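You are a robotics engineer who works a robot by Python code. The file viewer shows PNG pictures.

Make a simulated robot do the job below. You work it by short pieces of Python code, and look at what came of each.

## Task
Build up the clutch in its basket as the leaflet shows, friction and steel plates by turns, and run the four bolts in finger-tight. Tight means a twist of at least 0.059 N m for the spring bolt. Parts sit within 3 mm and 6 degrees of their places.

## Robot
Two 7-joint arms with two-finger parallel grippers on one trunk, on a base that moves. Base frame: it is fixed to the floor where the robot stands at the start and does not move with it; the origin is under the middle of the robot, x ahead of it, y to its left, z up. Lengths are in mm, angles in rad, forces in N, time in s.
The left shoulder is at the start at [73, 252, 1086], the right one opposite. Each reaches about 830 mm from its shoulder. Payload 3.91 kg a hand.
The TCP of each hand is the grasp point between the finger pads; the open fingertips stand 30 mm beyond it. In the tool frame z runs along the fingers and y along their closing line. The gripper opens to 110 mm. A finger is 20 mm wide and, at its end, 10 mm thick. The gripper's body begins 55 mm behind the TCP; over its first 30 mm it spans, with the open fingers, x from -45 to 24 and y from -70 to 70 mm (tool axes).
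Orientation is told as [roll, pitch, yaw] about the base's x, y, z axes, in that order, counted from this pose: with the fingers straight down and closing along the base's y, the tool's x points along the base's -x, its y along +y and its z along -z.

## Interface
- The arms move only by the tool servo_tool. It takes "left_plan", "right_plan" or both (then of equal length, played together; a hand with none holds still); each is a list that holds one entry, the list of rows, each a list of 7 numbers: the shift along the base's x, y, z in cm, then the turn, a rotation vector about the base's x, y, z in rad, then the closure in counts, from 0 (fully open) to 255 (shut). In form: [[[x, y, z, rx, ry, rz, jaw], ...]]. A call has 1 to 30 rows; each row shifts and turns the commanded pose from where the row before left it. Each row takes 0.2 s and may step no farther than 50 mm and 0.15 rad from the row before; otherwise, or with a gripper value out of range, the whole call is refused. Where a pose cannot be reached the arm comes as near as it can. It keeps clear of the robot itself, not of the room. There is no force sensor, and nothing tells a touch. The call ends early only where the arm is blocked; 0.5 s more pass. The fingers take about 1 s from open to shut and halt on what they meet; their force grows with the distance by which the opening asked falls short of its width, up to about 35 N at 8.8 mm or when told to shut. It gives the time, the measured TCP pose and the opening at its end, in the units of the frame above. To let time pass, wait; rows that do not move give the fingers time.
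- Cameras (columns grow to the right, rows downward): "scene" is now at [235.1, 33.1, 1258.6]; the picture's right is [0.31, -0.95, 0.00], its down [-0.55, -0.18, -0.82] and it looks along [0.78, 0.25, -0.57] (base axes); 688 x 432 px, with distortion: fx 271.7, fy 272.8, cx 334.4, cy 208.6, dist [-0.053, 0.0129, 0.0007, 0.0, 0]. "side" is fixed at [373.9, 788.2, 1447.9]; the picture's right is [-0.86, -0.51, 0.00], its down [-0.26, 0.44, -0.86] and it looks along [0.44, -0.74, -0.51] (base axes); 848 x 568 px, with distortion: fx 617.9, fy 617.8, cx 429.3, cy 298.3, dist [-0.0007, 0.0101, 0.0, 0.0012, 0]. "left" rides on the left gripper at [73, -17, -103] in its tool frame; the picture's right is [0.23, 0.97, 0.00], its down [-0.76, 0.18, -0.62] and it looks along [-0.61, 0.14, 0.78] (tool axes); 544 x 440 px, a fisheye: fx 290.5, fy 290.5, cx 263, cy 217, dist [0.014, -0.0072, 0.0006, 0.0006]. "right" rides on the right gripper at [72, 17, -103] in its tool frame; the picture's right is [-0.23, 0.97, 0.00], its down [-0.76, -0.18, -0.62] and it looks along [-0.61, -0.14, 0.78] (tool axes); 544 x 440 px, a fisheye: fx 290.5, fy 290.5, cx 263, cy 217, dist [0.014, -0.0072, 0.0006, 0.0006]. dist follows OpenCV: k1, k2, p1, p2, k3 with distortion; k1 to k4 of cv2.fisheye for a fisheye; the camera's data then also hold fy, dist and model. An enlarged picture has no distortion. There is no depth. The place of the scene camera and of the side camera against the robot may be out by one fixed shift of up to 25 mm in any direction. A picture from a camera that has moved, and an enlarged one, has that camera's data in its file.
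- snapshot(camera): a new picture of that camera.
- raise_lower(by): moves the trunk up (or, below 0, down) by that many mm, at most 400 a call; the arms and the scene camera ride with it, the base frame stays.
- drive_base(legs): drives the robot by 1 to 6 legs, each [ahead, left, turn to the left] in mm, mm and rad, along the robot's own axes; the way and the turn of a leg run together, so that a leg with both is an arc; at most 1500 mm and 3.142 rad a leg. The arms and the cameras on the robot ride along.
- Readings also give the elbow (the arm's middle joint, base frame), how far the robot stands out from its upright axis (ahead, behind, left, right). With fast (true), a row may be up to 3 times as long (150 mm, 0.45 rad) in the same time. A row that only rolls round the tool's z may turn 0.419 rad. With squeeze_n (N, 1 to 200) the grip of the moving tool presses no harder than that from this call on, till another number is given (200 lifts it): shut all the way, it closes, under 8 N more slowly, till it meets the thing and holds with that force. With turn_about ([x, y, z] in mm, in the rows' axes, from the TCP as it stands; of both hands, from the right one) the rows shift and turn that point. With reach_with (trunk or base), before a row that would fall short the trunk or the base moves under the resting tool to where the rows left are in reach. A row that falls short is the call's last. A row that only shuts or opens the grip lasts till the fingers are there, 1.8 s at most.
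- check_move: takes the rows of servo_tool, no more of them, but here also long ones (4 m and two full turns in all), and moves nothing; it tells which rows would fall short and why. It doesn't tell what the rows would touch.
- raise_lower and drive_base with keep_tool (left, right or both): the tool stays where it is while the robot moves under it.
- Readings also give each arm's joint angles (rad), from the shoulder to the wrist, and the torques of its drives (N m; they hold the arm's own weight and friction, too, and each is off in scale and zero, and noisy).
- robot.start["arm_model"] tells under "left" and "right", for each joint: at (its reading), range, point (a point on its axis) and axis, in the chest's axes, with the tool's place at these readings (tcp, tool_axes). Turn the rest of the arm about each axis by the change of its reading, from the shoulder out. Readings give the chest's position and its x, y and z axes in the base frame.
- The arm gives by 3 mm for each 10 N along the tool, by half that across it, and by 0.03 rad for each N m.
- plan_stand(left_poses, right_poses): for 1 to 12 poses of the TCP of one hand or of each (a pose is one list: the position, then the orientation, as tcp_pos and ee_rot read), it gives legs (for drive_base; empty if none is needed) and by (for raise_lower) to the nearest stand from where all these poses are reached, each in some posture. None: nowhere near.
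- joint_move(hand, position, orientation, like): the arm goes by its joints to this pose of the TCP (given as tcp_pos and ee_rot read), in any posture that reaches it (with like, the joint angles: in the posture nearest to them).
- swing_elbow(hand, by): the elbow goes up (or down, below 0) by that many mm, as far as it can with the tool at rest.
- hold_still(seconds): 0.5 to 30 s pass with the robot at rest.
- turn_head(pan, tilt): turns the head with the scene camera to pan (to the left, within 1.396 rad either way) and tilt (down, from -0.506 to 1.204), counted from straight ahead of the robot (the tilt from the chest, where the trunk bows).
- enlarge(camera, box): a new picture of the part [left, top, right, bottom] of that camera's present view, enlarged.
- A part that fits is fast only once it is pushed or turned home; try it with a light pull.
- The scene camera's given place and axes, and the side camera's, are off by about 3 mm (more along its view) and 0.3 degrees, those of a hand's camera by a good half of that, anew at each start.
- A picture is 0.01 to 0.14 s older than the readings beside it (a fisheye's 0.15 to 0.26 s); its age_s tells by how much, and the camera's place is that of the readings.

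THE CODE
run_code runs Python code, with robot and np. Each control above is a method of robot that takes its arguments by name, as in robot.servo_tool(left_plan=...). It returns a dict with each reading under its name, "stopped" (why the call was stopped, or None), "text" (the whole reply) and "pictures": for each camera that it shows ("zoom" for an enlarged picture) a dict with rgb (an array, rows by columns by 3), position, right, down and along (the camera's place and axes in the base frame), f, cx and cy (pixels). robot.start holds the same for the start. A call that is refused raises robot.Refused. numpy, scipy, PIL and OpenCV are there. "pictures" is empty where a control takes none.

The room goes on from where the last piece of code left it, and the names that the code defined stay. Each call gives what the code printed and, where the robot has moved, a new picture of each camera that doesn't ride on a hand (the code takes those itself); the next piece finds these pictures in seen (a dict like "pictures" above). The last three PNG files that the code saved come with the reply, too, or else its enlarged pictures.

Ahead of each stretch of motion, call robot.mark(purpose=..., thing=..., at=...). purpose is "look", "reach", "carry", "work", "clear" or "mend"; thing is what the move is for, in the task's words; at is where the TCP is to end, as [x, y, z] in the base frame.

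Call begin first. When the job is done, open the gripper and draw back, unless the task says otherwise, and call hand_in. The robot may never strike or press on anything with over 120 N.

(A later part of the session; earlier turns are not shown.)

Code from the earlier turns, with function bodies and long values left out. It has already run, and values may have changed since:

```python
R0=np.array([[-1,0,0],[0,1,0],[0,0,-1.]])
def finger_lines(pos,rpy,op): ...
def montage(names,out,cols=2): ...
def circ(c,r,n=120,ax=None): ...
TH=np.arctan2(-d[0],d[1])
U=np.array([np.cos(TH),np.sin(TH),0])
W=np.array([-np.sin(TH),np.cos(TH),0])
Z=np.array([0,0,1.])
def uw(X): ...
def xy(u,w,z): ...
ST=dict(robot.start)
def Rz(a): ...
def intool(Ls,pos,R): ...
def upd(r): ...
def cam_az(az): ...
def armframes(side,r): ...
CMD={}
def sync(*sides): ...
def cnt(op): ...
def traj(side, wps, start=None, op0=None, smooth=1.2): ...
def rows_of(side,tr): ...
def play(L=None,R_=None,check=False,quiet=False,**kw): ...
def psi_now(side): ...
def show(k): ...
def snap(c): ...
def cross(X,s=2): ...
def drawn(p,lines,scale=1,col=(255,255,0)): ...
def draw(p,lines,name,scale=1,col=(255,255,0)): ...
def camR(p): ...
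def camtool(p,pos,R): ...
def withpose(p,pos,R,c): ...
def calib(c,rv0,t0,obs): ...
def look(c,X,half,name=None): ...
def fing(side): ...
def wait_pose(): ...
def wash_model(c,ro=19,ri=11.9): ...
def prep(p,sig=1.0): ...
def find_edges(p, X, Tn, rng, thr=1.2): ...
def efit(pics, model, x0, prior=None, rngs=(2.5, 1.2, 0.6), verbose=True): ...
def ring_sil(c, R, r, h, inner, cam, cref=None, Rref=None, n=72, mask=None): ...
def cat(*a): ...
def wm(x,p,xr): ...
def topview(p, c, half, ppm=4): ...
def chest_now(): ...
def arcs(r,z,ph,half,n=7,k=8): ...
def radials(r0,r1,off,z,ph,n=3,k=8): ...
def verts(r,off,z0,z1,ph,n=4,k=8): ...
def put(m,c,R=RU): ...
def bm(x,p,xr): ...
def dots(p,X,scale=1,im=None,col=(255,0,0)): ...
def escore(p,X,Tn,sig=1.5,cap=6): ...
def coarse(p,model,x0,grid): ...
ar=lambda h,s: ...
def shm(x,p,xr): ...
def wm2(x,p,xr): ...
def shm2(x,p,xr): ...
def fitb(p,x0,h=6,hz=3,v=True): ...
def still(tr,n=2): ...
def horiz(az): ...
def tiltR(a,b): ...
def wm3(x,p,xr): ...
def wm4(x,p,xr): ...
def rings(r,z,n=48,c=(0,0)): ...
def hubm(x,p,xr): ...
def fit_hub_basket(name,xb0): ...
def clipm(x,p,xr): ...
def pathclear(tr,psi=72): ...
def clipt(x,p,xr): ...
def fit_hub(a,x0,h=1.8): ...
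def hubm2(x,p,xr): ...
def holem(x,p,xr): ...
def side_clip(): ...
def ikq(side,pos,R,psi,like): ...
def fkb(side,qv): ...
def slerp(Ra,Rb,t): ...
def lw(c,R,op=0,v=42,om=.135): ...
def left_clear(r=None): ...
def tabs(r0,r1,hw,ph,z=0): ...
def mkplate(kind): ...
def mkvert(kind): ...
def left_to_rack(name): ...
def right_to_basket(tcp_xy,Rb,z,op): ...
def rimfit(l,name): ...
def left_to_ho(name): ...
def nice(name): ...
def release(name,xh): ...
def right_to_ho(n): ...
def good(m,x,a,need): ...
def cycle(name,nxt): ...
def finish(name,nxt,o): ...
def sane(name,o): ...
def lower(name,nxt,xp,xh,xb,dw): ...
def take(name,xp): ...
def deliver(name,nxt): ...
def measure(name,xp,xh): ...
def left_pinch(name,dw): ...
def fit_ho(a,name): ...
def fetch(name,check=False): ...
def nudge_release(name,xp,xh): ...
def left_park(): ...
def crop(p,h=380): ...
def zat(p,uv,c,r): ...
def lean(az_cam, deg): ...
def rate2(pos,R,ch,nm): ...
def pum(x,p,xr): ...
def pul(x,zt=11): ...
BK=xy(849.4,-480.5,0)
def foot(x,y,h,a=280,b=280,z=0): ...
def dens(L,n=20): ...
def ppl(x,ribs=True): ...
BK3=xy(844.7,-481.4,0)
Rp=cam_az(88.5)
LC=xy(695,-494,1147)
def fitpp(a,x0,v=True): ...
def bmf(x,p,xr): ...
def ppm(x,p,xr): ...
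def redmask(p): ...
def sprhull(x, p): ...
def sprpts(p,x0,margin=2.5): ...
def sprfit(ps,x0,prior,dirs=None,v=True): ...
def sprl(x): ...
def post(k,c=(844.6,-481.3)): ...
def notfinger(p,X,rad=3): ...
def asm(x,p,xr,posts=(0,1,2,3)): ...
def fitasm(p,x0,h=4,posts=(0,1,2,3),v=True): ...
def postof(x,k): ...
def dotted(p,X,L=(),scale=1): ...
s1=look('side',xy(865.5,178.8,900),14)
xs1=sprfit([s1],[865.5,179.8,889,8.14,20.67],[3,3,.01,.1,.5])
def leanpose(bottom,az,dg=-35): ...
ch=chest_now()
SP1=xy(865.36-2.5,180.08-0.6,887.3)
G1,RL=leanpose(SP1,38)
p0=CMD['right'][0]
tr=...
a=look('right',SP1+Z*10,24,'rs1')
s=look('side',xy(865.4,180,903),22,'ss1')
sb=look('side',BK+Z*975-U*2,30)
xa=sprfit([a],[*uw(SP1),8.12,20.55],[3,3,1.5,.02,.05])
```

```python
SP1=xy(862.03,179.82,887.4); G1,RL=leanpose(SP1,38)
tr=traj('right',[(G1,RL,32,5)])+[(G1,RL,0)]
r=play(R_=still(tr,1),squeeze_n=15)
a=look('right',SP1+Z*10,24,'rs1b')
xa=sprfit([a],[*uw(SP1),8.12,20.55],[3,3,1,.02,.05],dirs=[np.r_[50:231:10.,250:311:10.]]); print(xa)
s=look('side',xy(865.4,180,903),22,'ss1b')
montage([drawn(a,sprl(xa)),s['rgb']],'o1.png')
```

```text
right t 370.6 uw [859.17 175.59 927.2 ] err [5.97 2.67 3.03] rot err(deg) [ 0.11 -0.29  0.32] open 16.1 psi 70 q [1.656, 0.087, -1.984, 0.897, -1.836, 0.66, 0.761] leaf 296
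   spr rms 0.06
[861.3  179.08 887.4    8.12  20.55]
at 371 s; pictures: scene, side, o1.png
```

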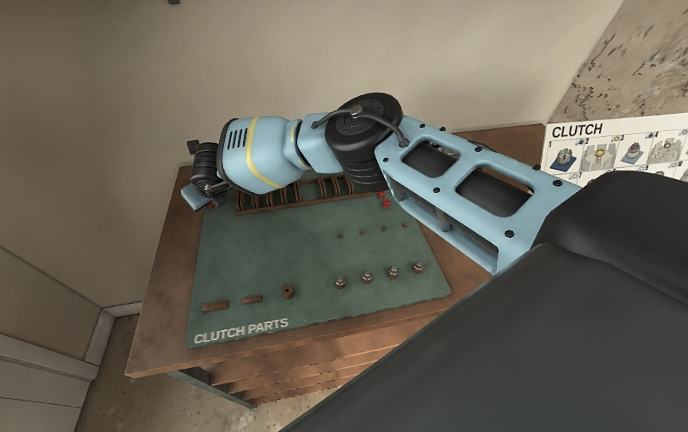

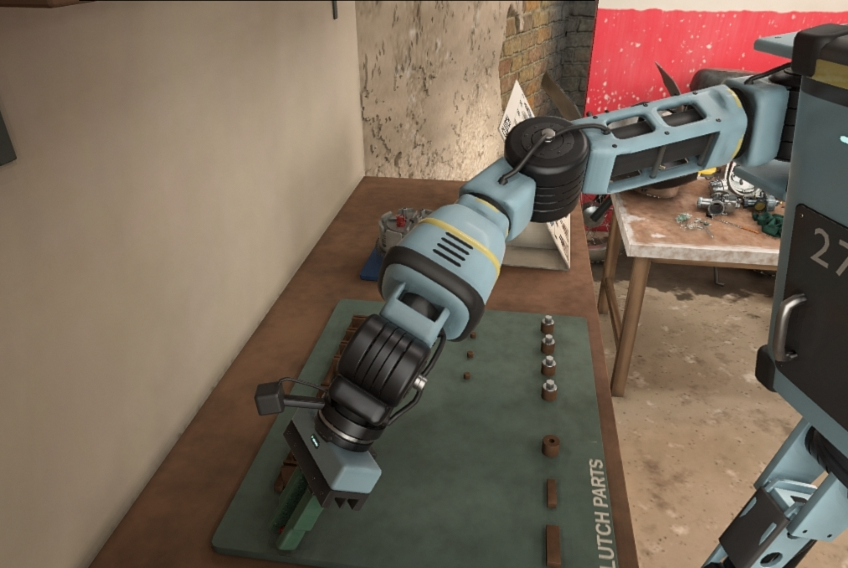

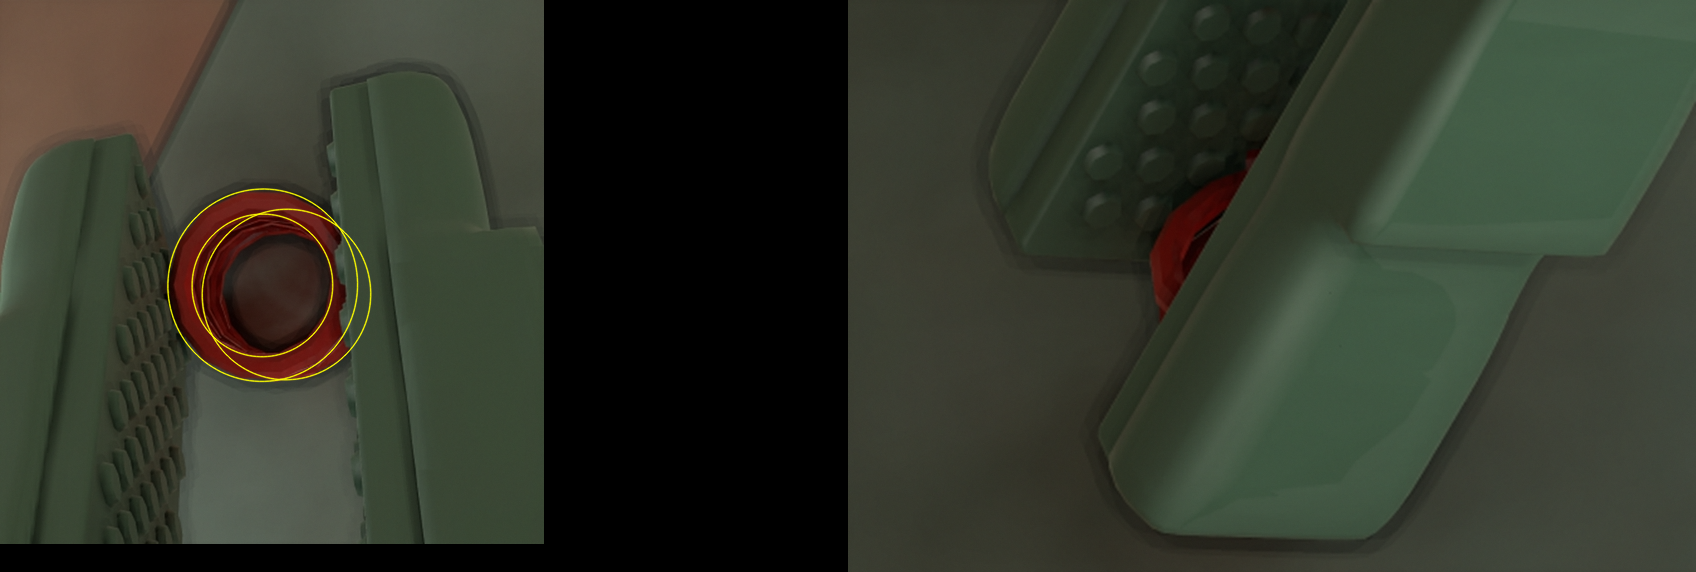

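```python
off=xy(*xa[:3])-G1
def LP(bottom,az): Q=Rz(np.radians(az-38)); return bottom-Q@off,Q@RL
B=post(1,(844.9,-481.6))
wp=[(*LP(xy(861.3,179.08,917),38),0,16),(*LP(xy(850,140,955),32),0,36),(*LP(xy(825,-60,985),-10),0,44),(*LP(xy(820,-260,1005),-52),0,44),(*LP(B+Z*1008+W*20,-88),0,40),(*LP(B+Z*1004,-90),0,20),(*LP(B+Z*989,-90),0,12)]
tr=traj('right',wp); print(len(tr),pathclear(tr,70)); print(play(R_=tr,check=True))
ch=chest_now()
for p_,R,o in tr[::4]: rate2(p_,R,ch,'')
```

```text
23 [(291, 551), (276, 542), (235, 501), (200, 448), (173, 387), (151, 329), (136, 275), (130, 222), (119, 167), (95, 115), (66, 81), (56, 77)]
check 23 rows: every row is in reach
True
    D 596 [(55, 308), (60, 302), (65, 296), (70, 291), (75, 286), (80, 282), (90, 276)] [array([ 1.67,  0.11, -1.99,  0.95, -1.86,  0.68,  0.81])]
    D 531 [(55, 272), (60, 259), (65, 246), (70, 235), (75, 225), (80, 216), (90, 204)] [array([ 1.84,  0.33, -1.98,  1.39, -2.04,  0.91,  1.24])]
    D 459 [(55, 226), (60, 207), (65, 189), (70, 172), (75, 157), (80, 143), (90, 123)] [array([ 1.94,  0.59, -2.02,  1.74, -2.13,  1.25,  1.76])]
    D 435 [(55, 194), (60, 174), (65, 155), (70, 136), (75, 118), (80, 102), (90, 77)] [array([ 2.03,  0.82, -2.09,  1.84, -2.05,  1.47,  2.06])]
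    D 459 [(55, 159), (60, 148), (65, 134), (70, 119), (75, 104), (80, 89), (90, 65)] [array([ 2.13,  1.03, -2.2 ,  1.74, -1.95,  1.58,  2.2 ])]
    D 519 [(60, 82), (65, 74), (70, 66), (75, 58), (80, 51), (90, 37)] [array([ 2.13,  1.15, -2.23,  1.45, -1.88,  1.62,  2.21])]
at 371 s; pictures: scene, side
```

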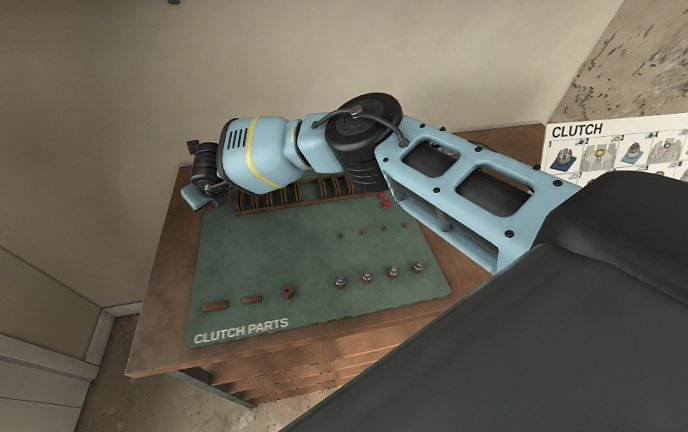

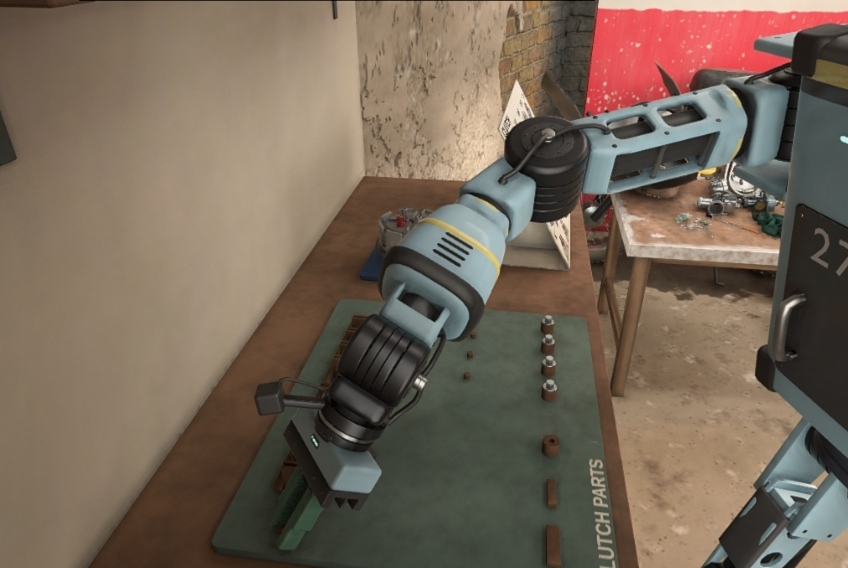

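```python
wp[-1]=(*LP(B+Z*991,-90),0,12); tr=traj('right',wp)
robot.mark(purpose='carry',thing='spring',at=[float(v) for v in LP(B+Z*963.5,-90)[0]])
r=play(R_=still(tr,2))
a=look('right',B+Z*990,22,'rs1c'); a2=look('right',BK3+Z*975,70,'rs1d'); c1=look('scene',post(1,(849,-481))+Z*990,40); s=look('side',post(1,(847.2,-479))+Z*990,20)
xb=fitasm(a2,[844.6,-481.3,968],h=6,posts=(0,2,3)); print(xb, postof(xb,1))
xa=sprfit([a],[*uw(B+Z*991),8.12,20.55],[3,3,.3,.02,.05],dirs=[np.r_[50:231:10.,250:311:10.]]); print(xa)
pc=xy(*postof(xb,1))
montage([dotted(a2,a2['asmX']),drawn(a,sprl(xa)+[(circ(pc,3.53),(0,255,255))]),c1['rgb'],s['rgb']],'o1.png')
```

```text
right t 375.7 uw [ 834.13 -452.01 1029.8 ] err [6.35 1.32 2.03] rot err(deg) [-0.41  0.09  0.14] open 15.6 psi 71 q [2.077, 1.145, -2.175, 1.417, -1.908, 1.616, 2.192] leaf 60
   fit right pts 163 found 154 inl 122 med 0.08
[ 844.07 -482.27  966.3    -1.68   17.22] [ 826.89 -464.11  983.51]
   spr rms 0.07
[ 827.65 -463.4   990.91    8.11   20.55]
at 376 s; pictures: scene, side, o1.png
```

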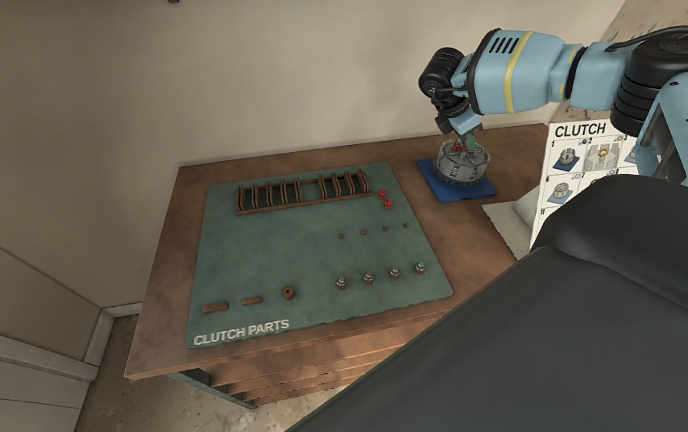

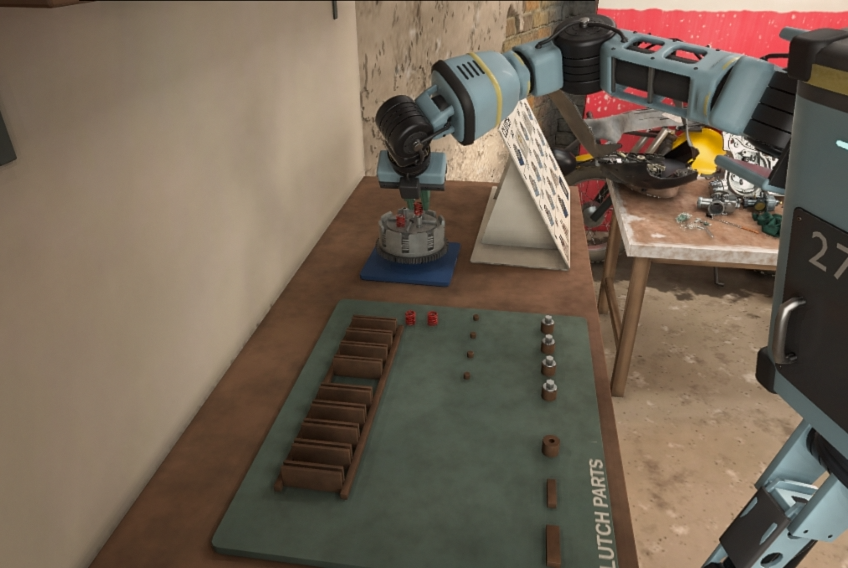

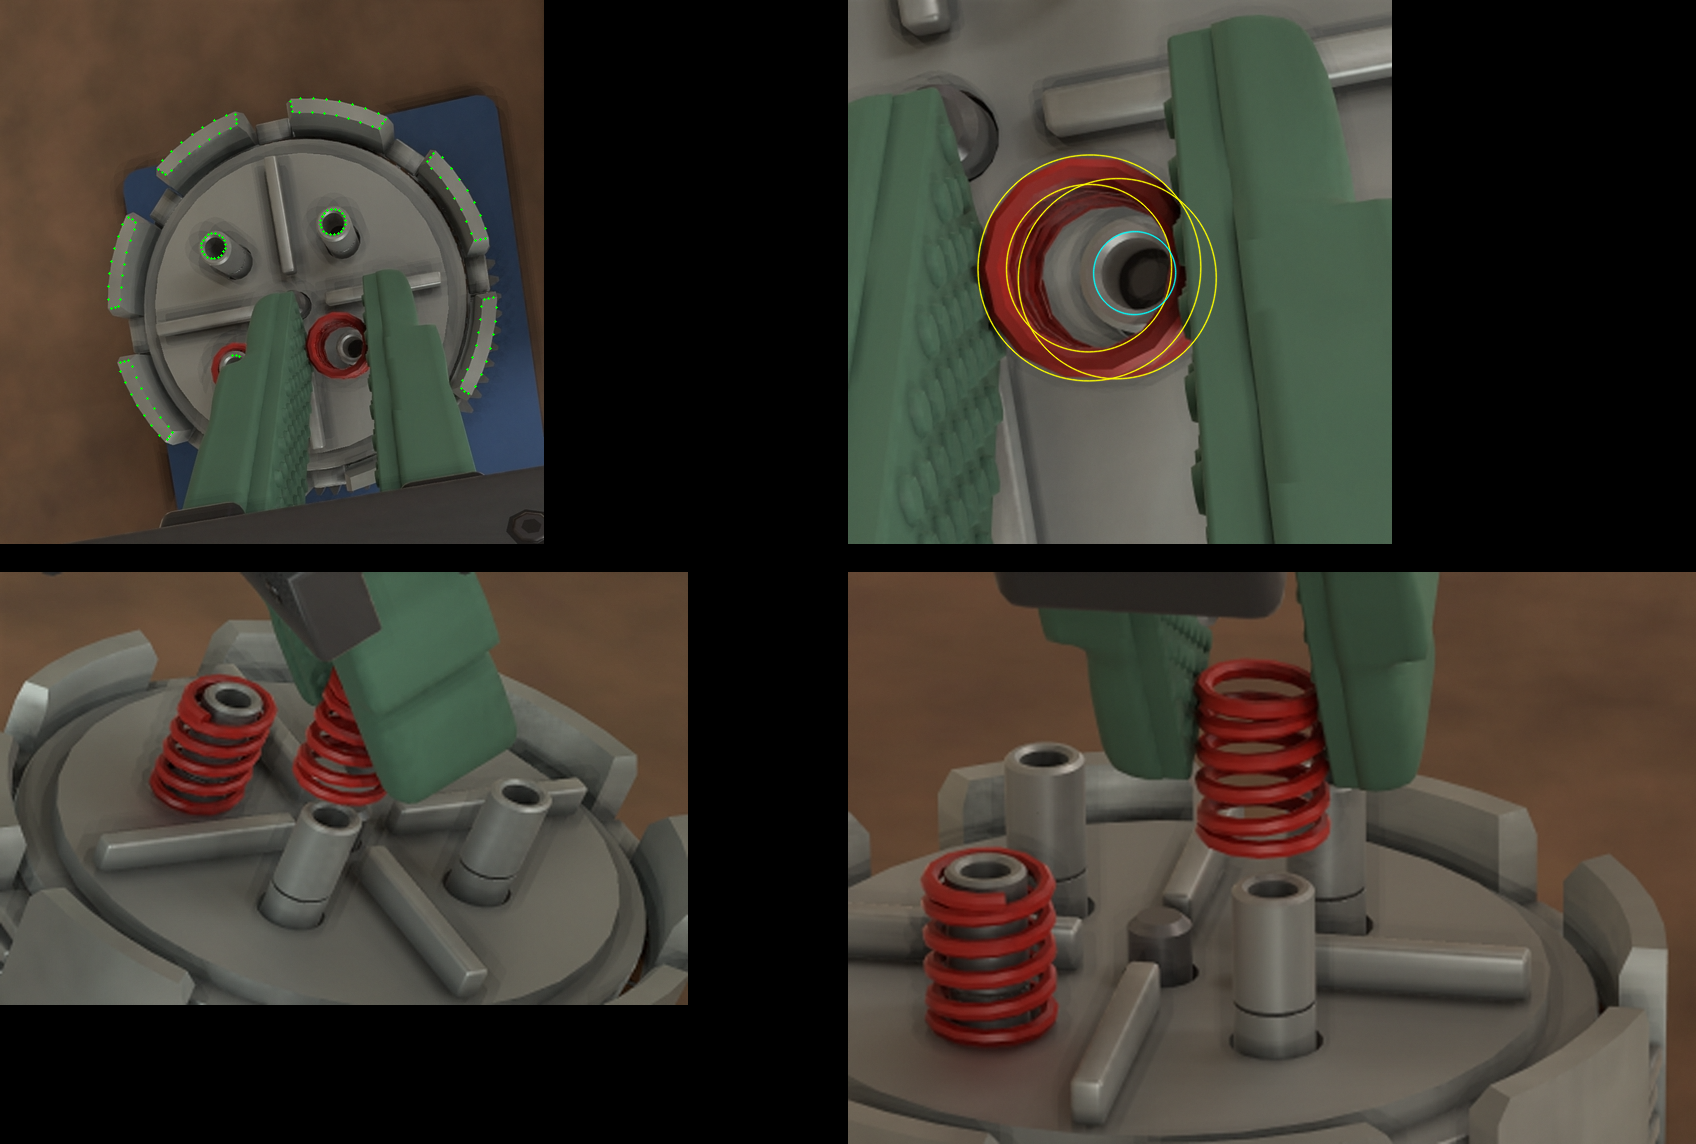

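```python
B2=B+xy(826.8-827.65,-464.0+463.4,0)
r=play(R_=still(traj('right',[(*LP(B2+Z*986,-90),0,5),(*LP(B2+Z*963.0,-90),0,8)]),2))
a=look('right',B+Z*972,22,'rs1e'); c1=look('scene',post(1,(849,-481))+Z*980,40); s=look('side',post(1,(847.2,-479))+Z*978,20)
montage([a['rgb'],s['rgb'],c1['rgb']],'o1.png')
```

```text
right t 377.4 uw [ 831.56 -450.63 1002.8 ] err [4.63 3.3  3.03] rot err(deg) [-0.58 -0.    0.27] open 15.6 psi 69 q [2.014, 1.134, -2.176, 1.405, -1.915, 1.564, 2.224] leaf 50
at 377 s; pictures: scene, side, o1.png
```

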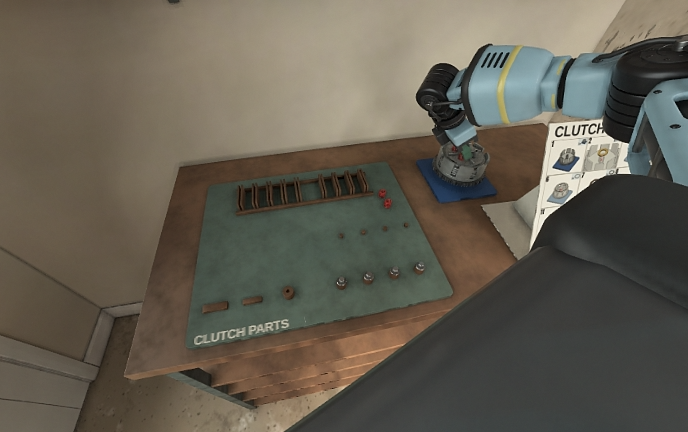

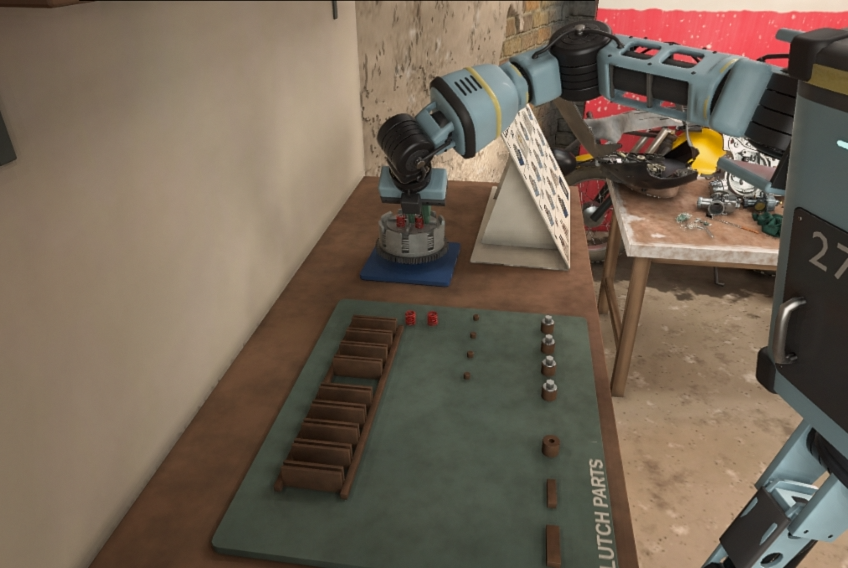

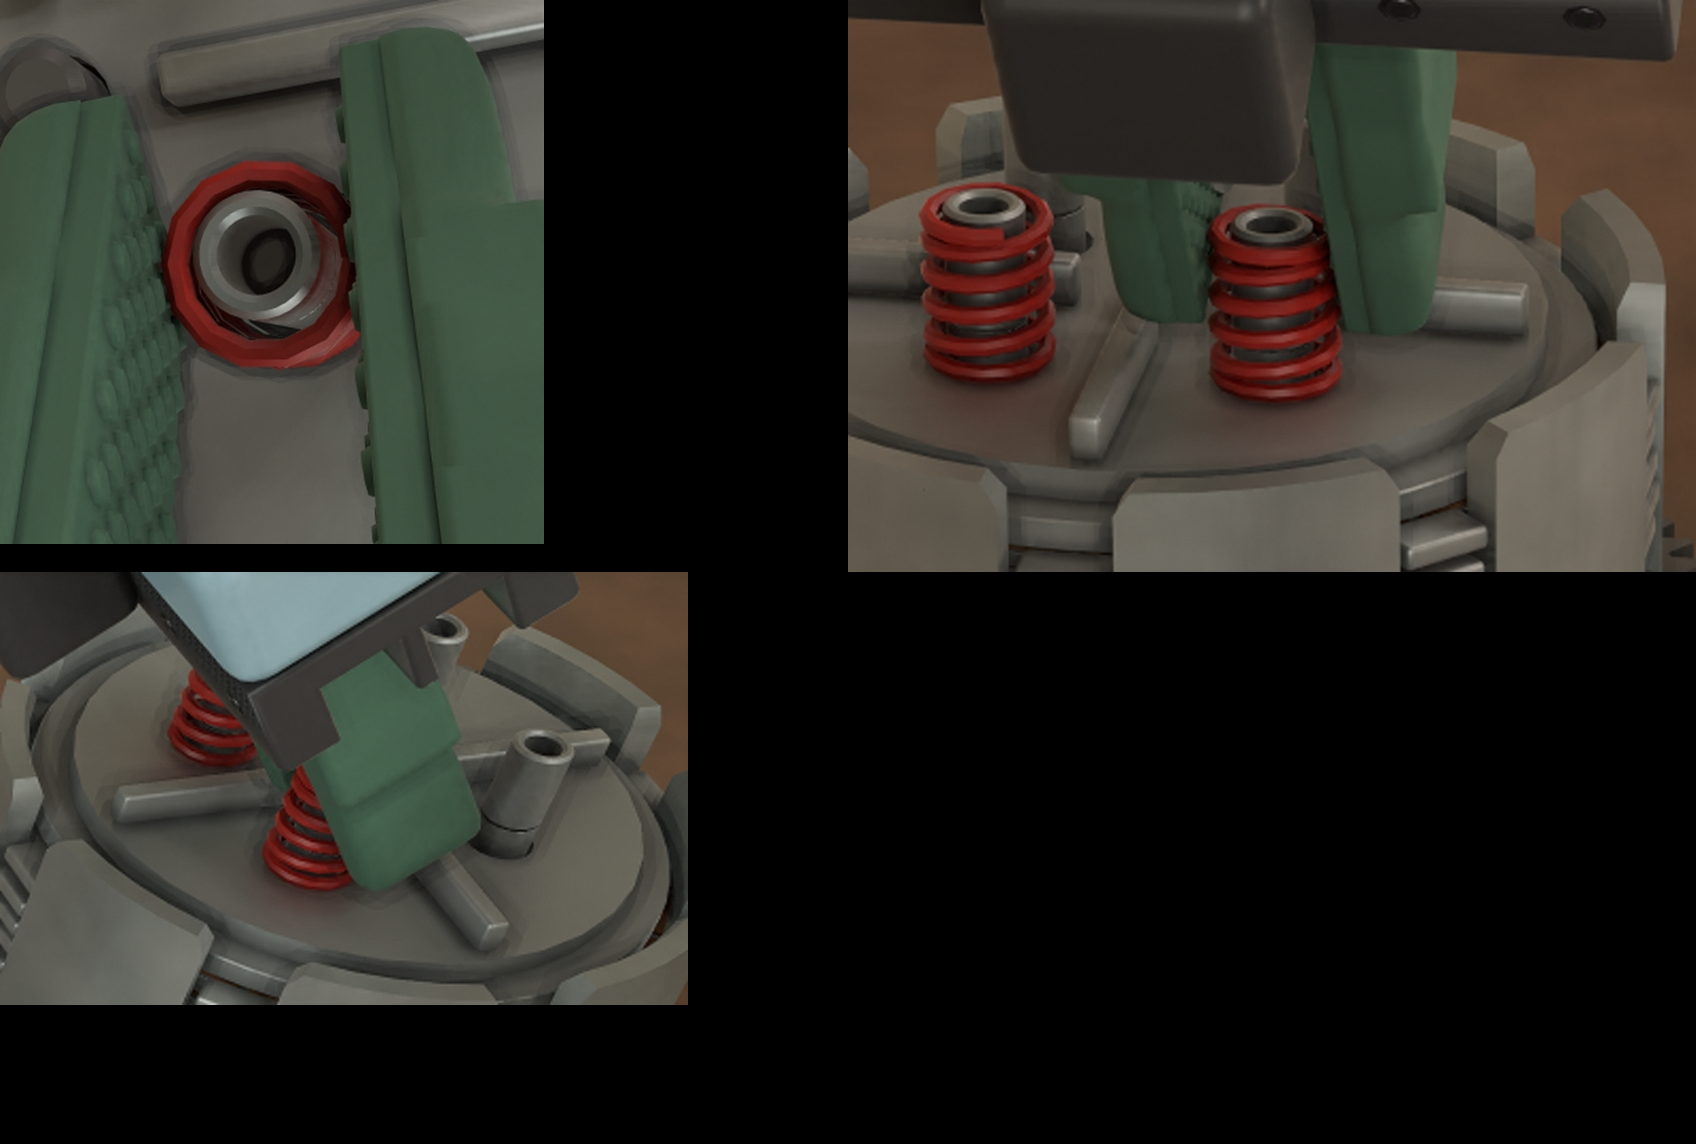

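```python
s=look('side',xy(800,-250,900),32,'ss34'); c1=look('scene',xy(800,-250,900),45)
x3=sprfit([s],[809.8,-250.9,889,8.12,20.55],[3,3,.01,.05,.1]); x4=sprfit([s],[775.6,-254.5,889,8.12,20.55],[3,3,.01,.05,.1]); print(x3,x4)
def fbox(c,R,op): return [(L,(0,255,255)) for L in intool([l@R0 for l in finger_lines(np.zeros(3),[0,0,0],op)],c,R)]
L=sprl(x3)+sprl(x4)+fbox(xy(*x3[:2],927),cam_az(70),30)
montage([drawn(s,L),drawn(c1,L)],'o1.png')
```

```text
spr rms 0.2
   spr rms 0.18
[ 811.01 -251.49  889.      8.11   20.49] [ 775.51 -254.72  889.      8.14   20.42]
at 377 s; pictures: o1.png
```

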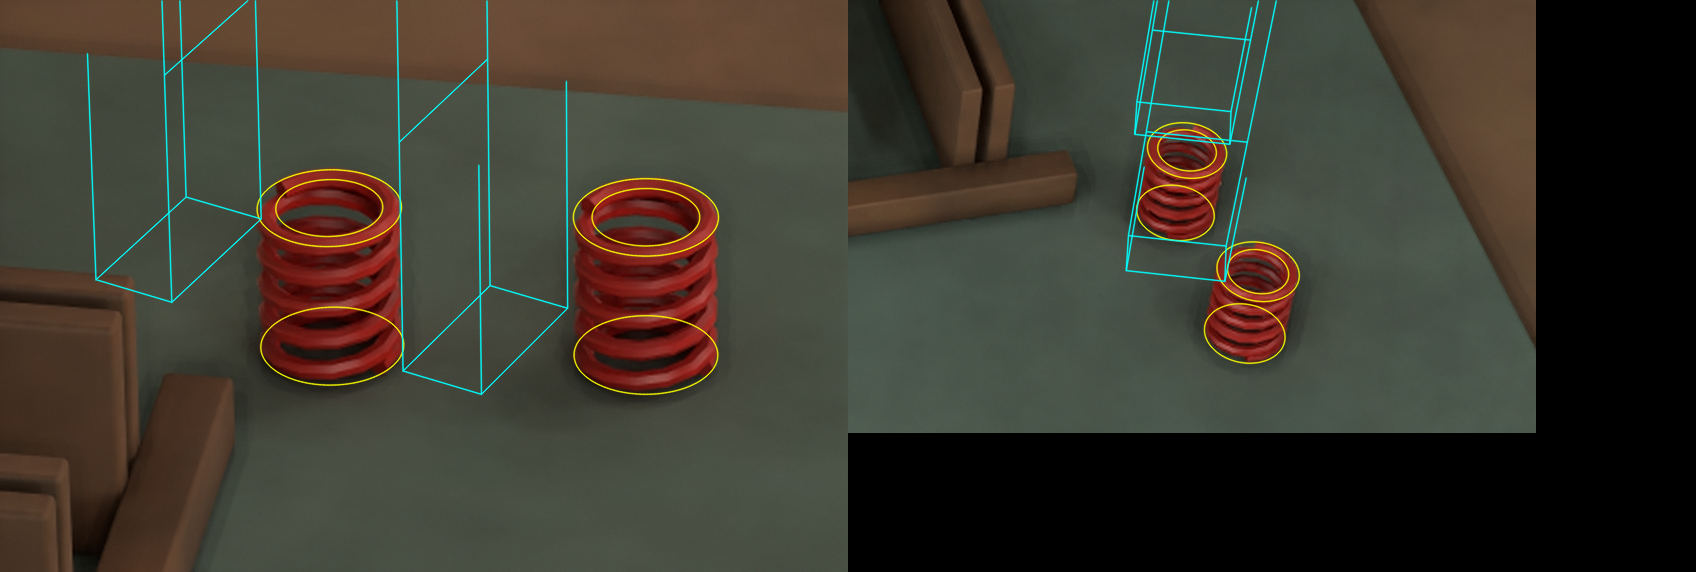

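```python
p0,Rl=CMD['right']; R00=cam_az(0)
SP4=xy(775.5-2.8,-254.7-1.5,887.3)
tr=traj('right',[(p0+Z*22,Rl,25,14),(p0+Z*36+W*14,Rl,25,24),(xy(785,-310,1015),slerp(Rl,R00,0.75),32,40),(SP4+Z*80,R00,32,36),(SP4+Z*66,R00,32,24),(SP4+Z*43,R00,32,15)],op0=25)
print(len(tr),pathclear(tr,72))
if play(R_=[(p0,Rl,25)]+tr,check=True):
    robot.mark(purpose='clear',thing='spring',at=[float(v) for v in p0+Z*30])
    r=play(R_=[(p0,Rl,25)],quiet=True); print(ST['right_opening'])
    robot.mark(purpose='reach',thing='spring',at=[float(v) for v in SP4+Z*38])
    r=play(R_=still(tr,2))
a=look('right',SP4+Z*10,24,'rs4'); sb=look('side',BK+Z*975-U*2,30)
xa=sprfit([a],[*uw(SP4),8.12,20.55],[3,3,1.5,.02,.05]); print(xa)
montage([drawn(a,sprl(xa)+fing('right')),sb['rgb']],'o1.png')
```

```text
19 [(42, 74), (61, 84), (70, 90), (76, 94), (81, 102), (86, 113), (89, 127), (86, 150), (72, 165), (63, 164)]
check 20 rows: every row is in reach
24.6
right t 382.5 uw [ 778.03 -255.94  932.2 ] err [5.33 0.26 1.9 ] rot err(deg) [ 0.23 -0.4  -0.05] open 31.8 psi 70 q [1.89, 1.093, -2.105, 1.665, -1.559, 1.133, 0.908] leaf 67
   spr rms 0.06
[ 771.88 -254.01  887.14    8.12   20.55]
at 383 s; pictures: scene, side, o1.png
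```

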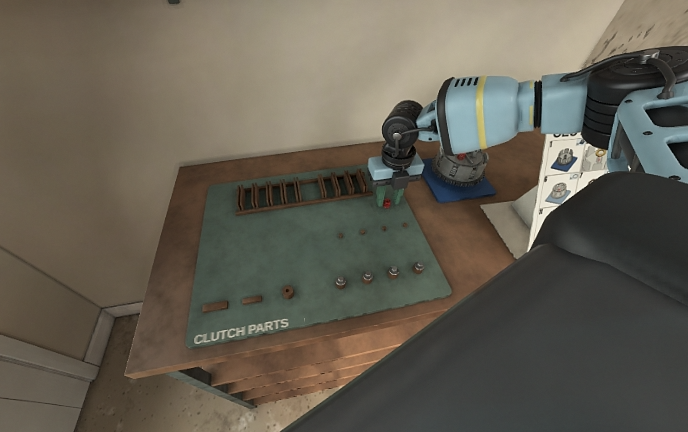

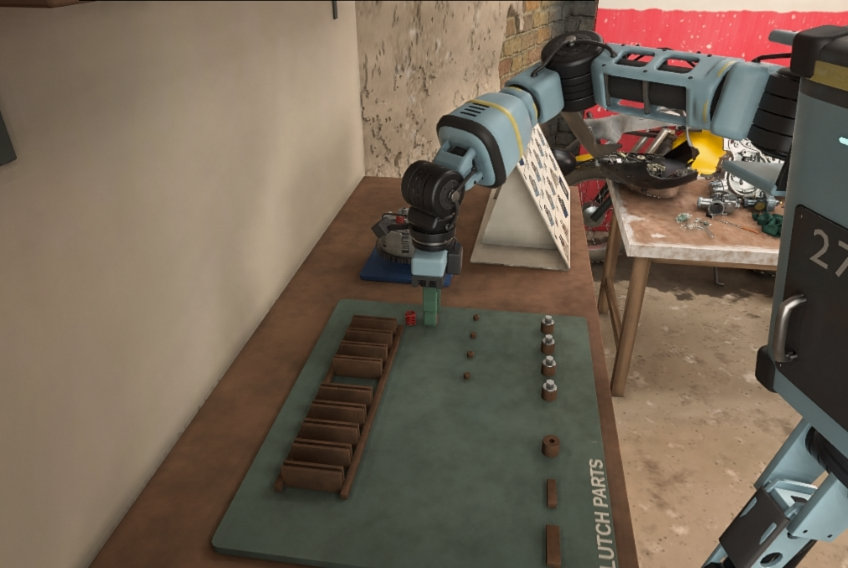

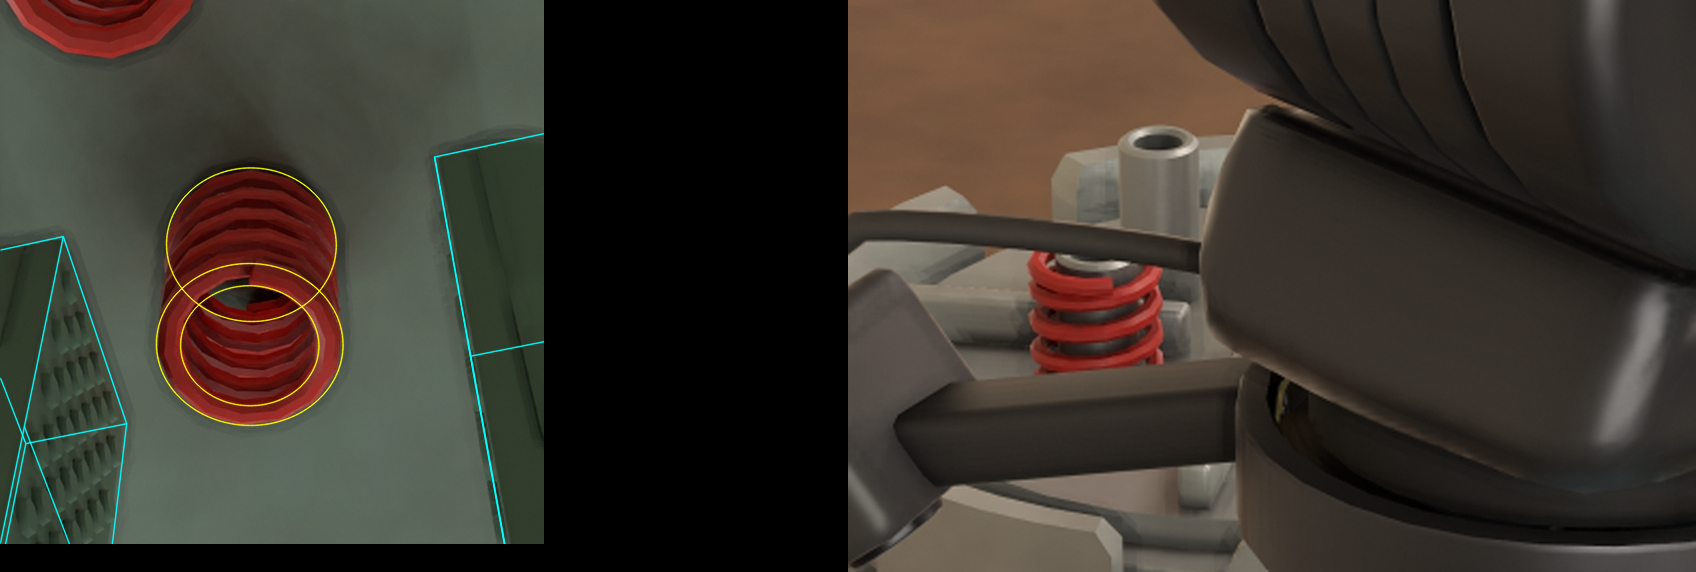

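```python
def grip_spring(xa,R):
    G=xy(xa[0],xa[1],xa[2]+38)
    tr=traj('right',[(G,R,32,5)])+[(G,R,0)]
    play(R_=still(tr,1),squeeze_n=15)
    a=look('right',G-Z*28,24); x=sprfit([a],[*uw(G-Z*38),8.12,20.55],[3,3,.3,.02,.05],dirs=[np.r_[60:131:10.,230:301:10.]]); print('in hand',x)
    return G,xy(*x[:3])-G
def hover_spring(G,off,k,R,c=(844.3,-481.0),posts=None):
    T=post(k,c)-off*[1,1,0]
    robot.mark(purpose='carry',thing='spring',at=[float(v) for v in T+Z*1001])
    tr=traj('right',[(G+Z*32,R,0,18),(G+Z*85-W*30,R,0,36),(T+Z*1046+W*70,R,0,42),(T+Z*1044,R,0,30),(T+Z*1028,R,0,14)])
    print(len(tr),pathclear(tr,74)[-3:])
    if not play(R_=tr,check=True): return
    play(R_=still(tr,2))
    a=look('right',post(k,c)+Z*982,26); a2=look('right',BK3+Z*975,72); c1=look('scene',post(k,(849,-481))+Z*990,40); s=look('side',post(k,(847.2,-479))+Z*990,20)
    xb=fitasm(a2,[*c,967.5],h=5,posts=tuple(j for j in range(4) if j!=k)); print(xb, 'post',postof(xb,k))
    x=sprfit([a],[*uw(CMD['right'][0]+off),8.12,20.55],[3,3,.3,.02,.05],dirs=[np.r_[60:131:10.,230:301:10.]]); print('spring',x)
    pc=xy(*postof(xb,k))
    montage([dotted(a2,a2['asmX']),drawn(a,sprl(x)+[(circ(pc-Z*14,5),(0,255,255)),(circ(pc-Z*20.7,5.65),(0,255,255))]),c1['rgb'],s['rgb']],'o1.png')
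    return pc-xy(*x[:3])
G,off=grip_spring(xa,R00)
if 14.5<ST['right_opening']<17: dlt=hover_spring(G,off,2,R00); print(uw(dlt))
```

```text
right t 384.8 uw [ 777.59 -253.59  926.7 ] err [5.71 0.42 1.56] rot err(deg) [ 0.11 -0.4  -0.05] open 15.4 psi 70 q [1.88, 1.084, -2.105, 1.663, -1.564, 1.124, 0.918] leaf 67
   spr rms 0.07
in hand [ 772.16 -254.12  887.2     8.12   20.55]
12 [(60, 91), (55, 71), (45, 64)]
check 12 rows: every row is in reach
right t 387.7 uw [ 830.34 -496.92 1029.3 ] err [4.4  1.23 1.3 ] rot err(deg) [ 0.11 -0.4  -0.05] open 15.4 psi 80 q [1.983, 1.332, -1.962, 1.15, -1.45, 1.426, 0.154] leaf 36
   fit right pts 202 found 170 inl 145 med 0.08
[ 844.59 -482.34  966.62   -1.38   14.78] post [ 826.52 -499.62  981.4 ]
   spr rms 0.06
spring [ 826.11 -498.28  989.94    8.12   20.54]
[ 0.4  -1.34 -8.54]
at 388 s; pictures: scene, side, o1.png
```

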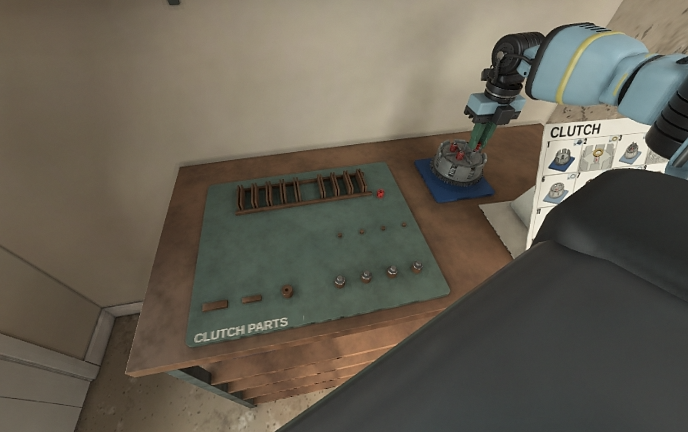

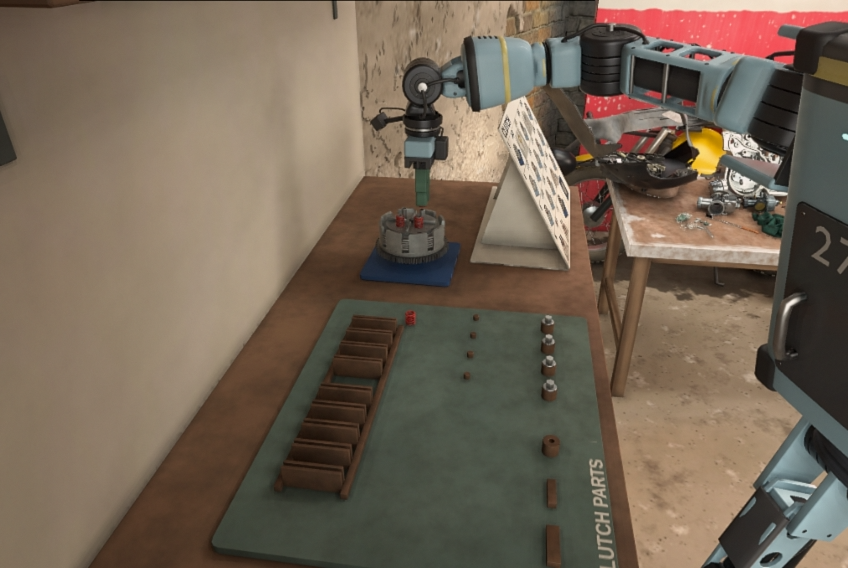

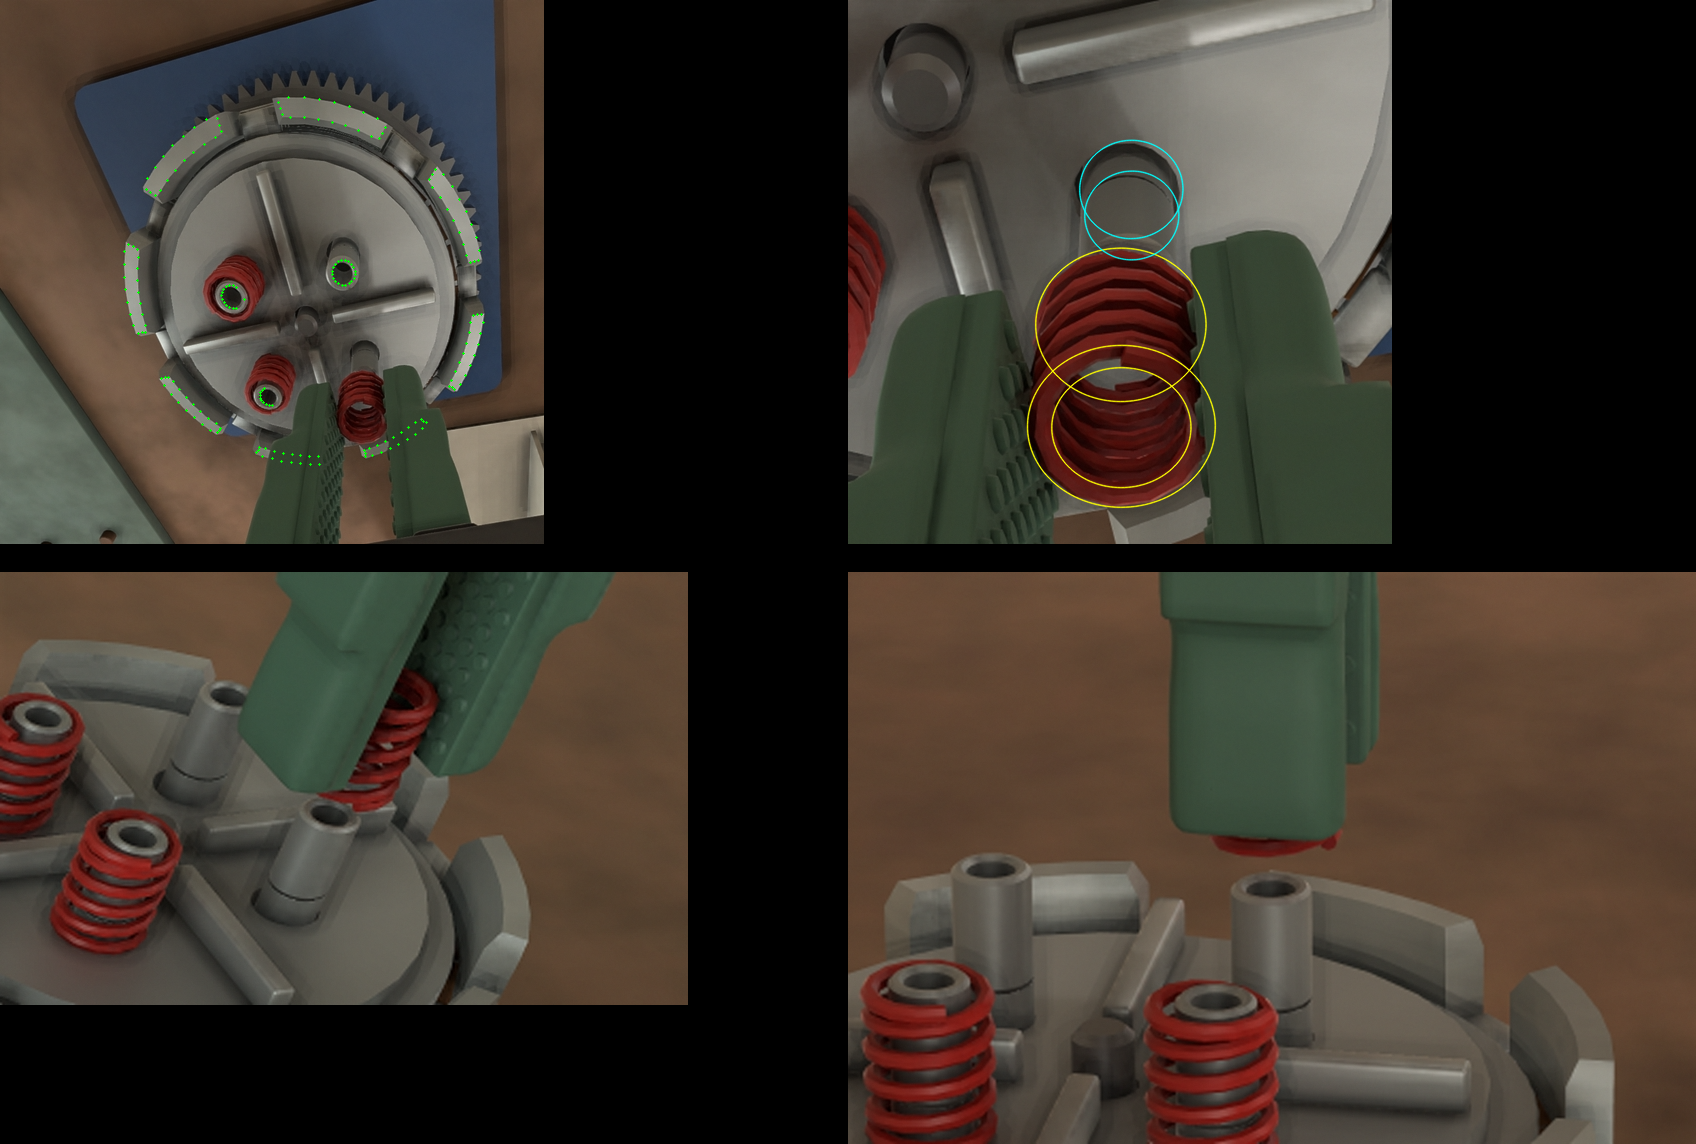

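```python
c1=look('scene',LC+Z*40,110); s1=look('side',LC+Z*40,110)
S_,E_,W_,_=armframes('right',ST); print(uw(S_),uw(E_),uw(W_))
ax=(W_-E_)/np.linalg.norm(W_-E_); e1=np.cross(ax,Z); e1/=np.linalg.norm(e1); e2=np.cross(ax,e1)
L=[dens(np.array([E_,W_]))]+[(dens(np.array([LC,LC-W*60])),(255,0,0)),(dens(np.array([LC+Z*20,LC+Z*20-W*60])),(0,255,0))]
montage([drawn(c1,L),drawn(s1,L)],'o1.png')
rate2(CMD['right'][0]-Z*26+U*4,R00,chest_now(),'down')
```

```text
[ 315.32 -253.4  1247.72] [ 523.31 -514.87 1259.84] [ 828.91 -498.87 1221.15]
   down D 572 [(65, 29), (70, 24), (75, 18), (80, 12), (90, 0)] [array([ 2.1 ,  1.29, -2.24,  1.13, -1.33,  1.3 ,  0.13])]
at 388 s; pictures: o1.png
```

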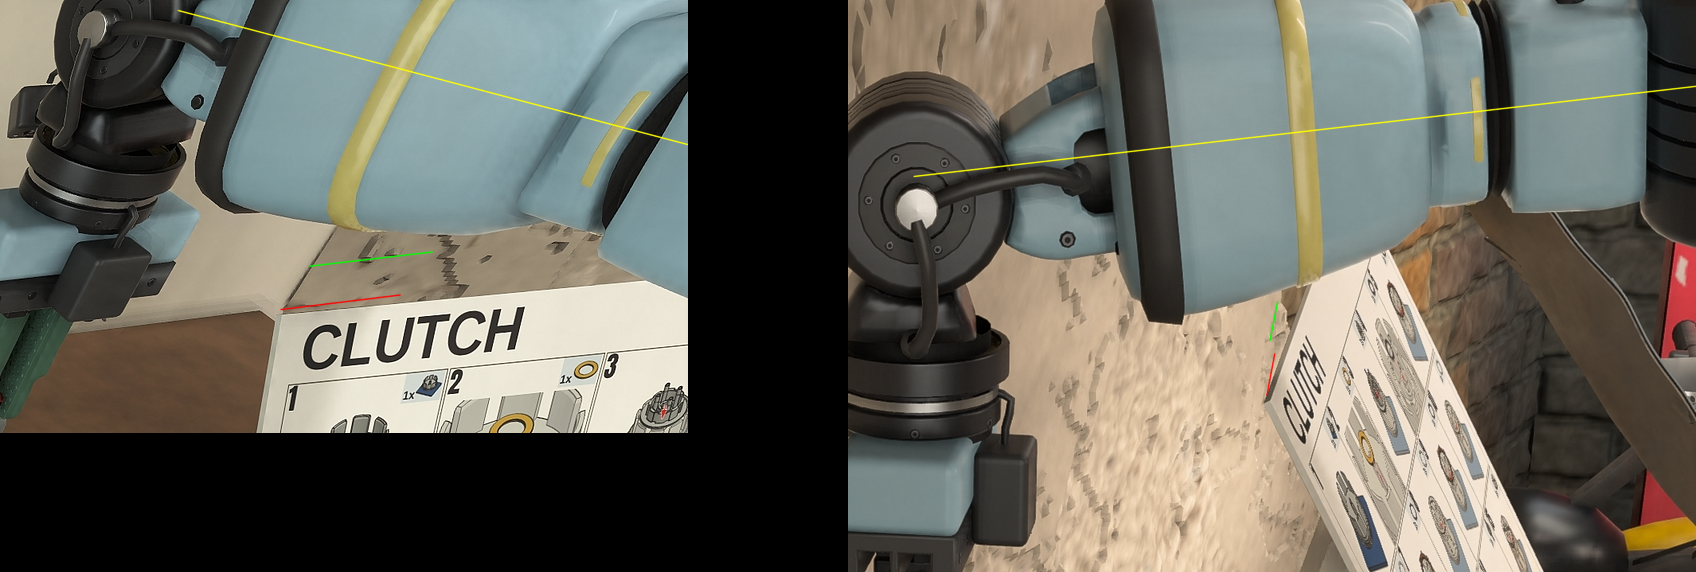

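```python
r=upd(robot.swing_elbow(hand='right',by=35)); print(r['stopped']); show('right')
def meas_spring(k,off,c=(844.3,-481.5)):
    a=look('right',post(k,c)+Z*982,26); a2=look('right',BK3+Z*975,72); c1=look('scene',post(k,(849,-481))+Z*990,40); s=look('side',post(k,(847.2,-479))+Z*990,20)
    xb=fitasm(a2,[*c,967.],h=5,posts=tuple(j for j in range(4) if j!=k)); print(xb, 'post',postof(xb,k))
    x=sprfit([a],[*uw(CMD['right'][0]+off),8.12,20.55],[3,3,.3,.02,.05],dirs=[np.r_[60:131:10.,230:301:10.]]); print('spring',x)
    pc=xy(*postof(xb,k))
    montage([dotted(a2,a2['asmX']),drawn(a,sprl(x)+[(circ(pc-Z*14,5),(0,255,255)),(circ(pc-Z*20.7,5.65),(0,255,255))]),c1['rgb'],s['rgb']],'o1.png')
    return pc-xy(*x[:3])
dlt=meas_spring(2,off); print(uw(dlt))
```

```text
None
right t 389.0 uw [ 830.38 -496.82 1029.  ] err [4.44 1.32 1.  ] rot err(deg) [ 0.06 -0.23 -0.28] open 15.4 psi 67 q [2.328, 1.262, -2.475, 1.152, -1.265, 1.307, 0.127] leaf 49
   fit right pts 200 found 163 inl 139 med 0.08
[ 843.64 -482.98  965.49   -1.34   16.08] post [ 825.58 -500.27  981.57]
   spr rms 0.06
spring [ 826.14 -498.25  989.91    8.11   20.54]
[-0.56 -2.02 -8.34]
at 389 s; pictures: scene, side, o1.png
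```

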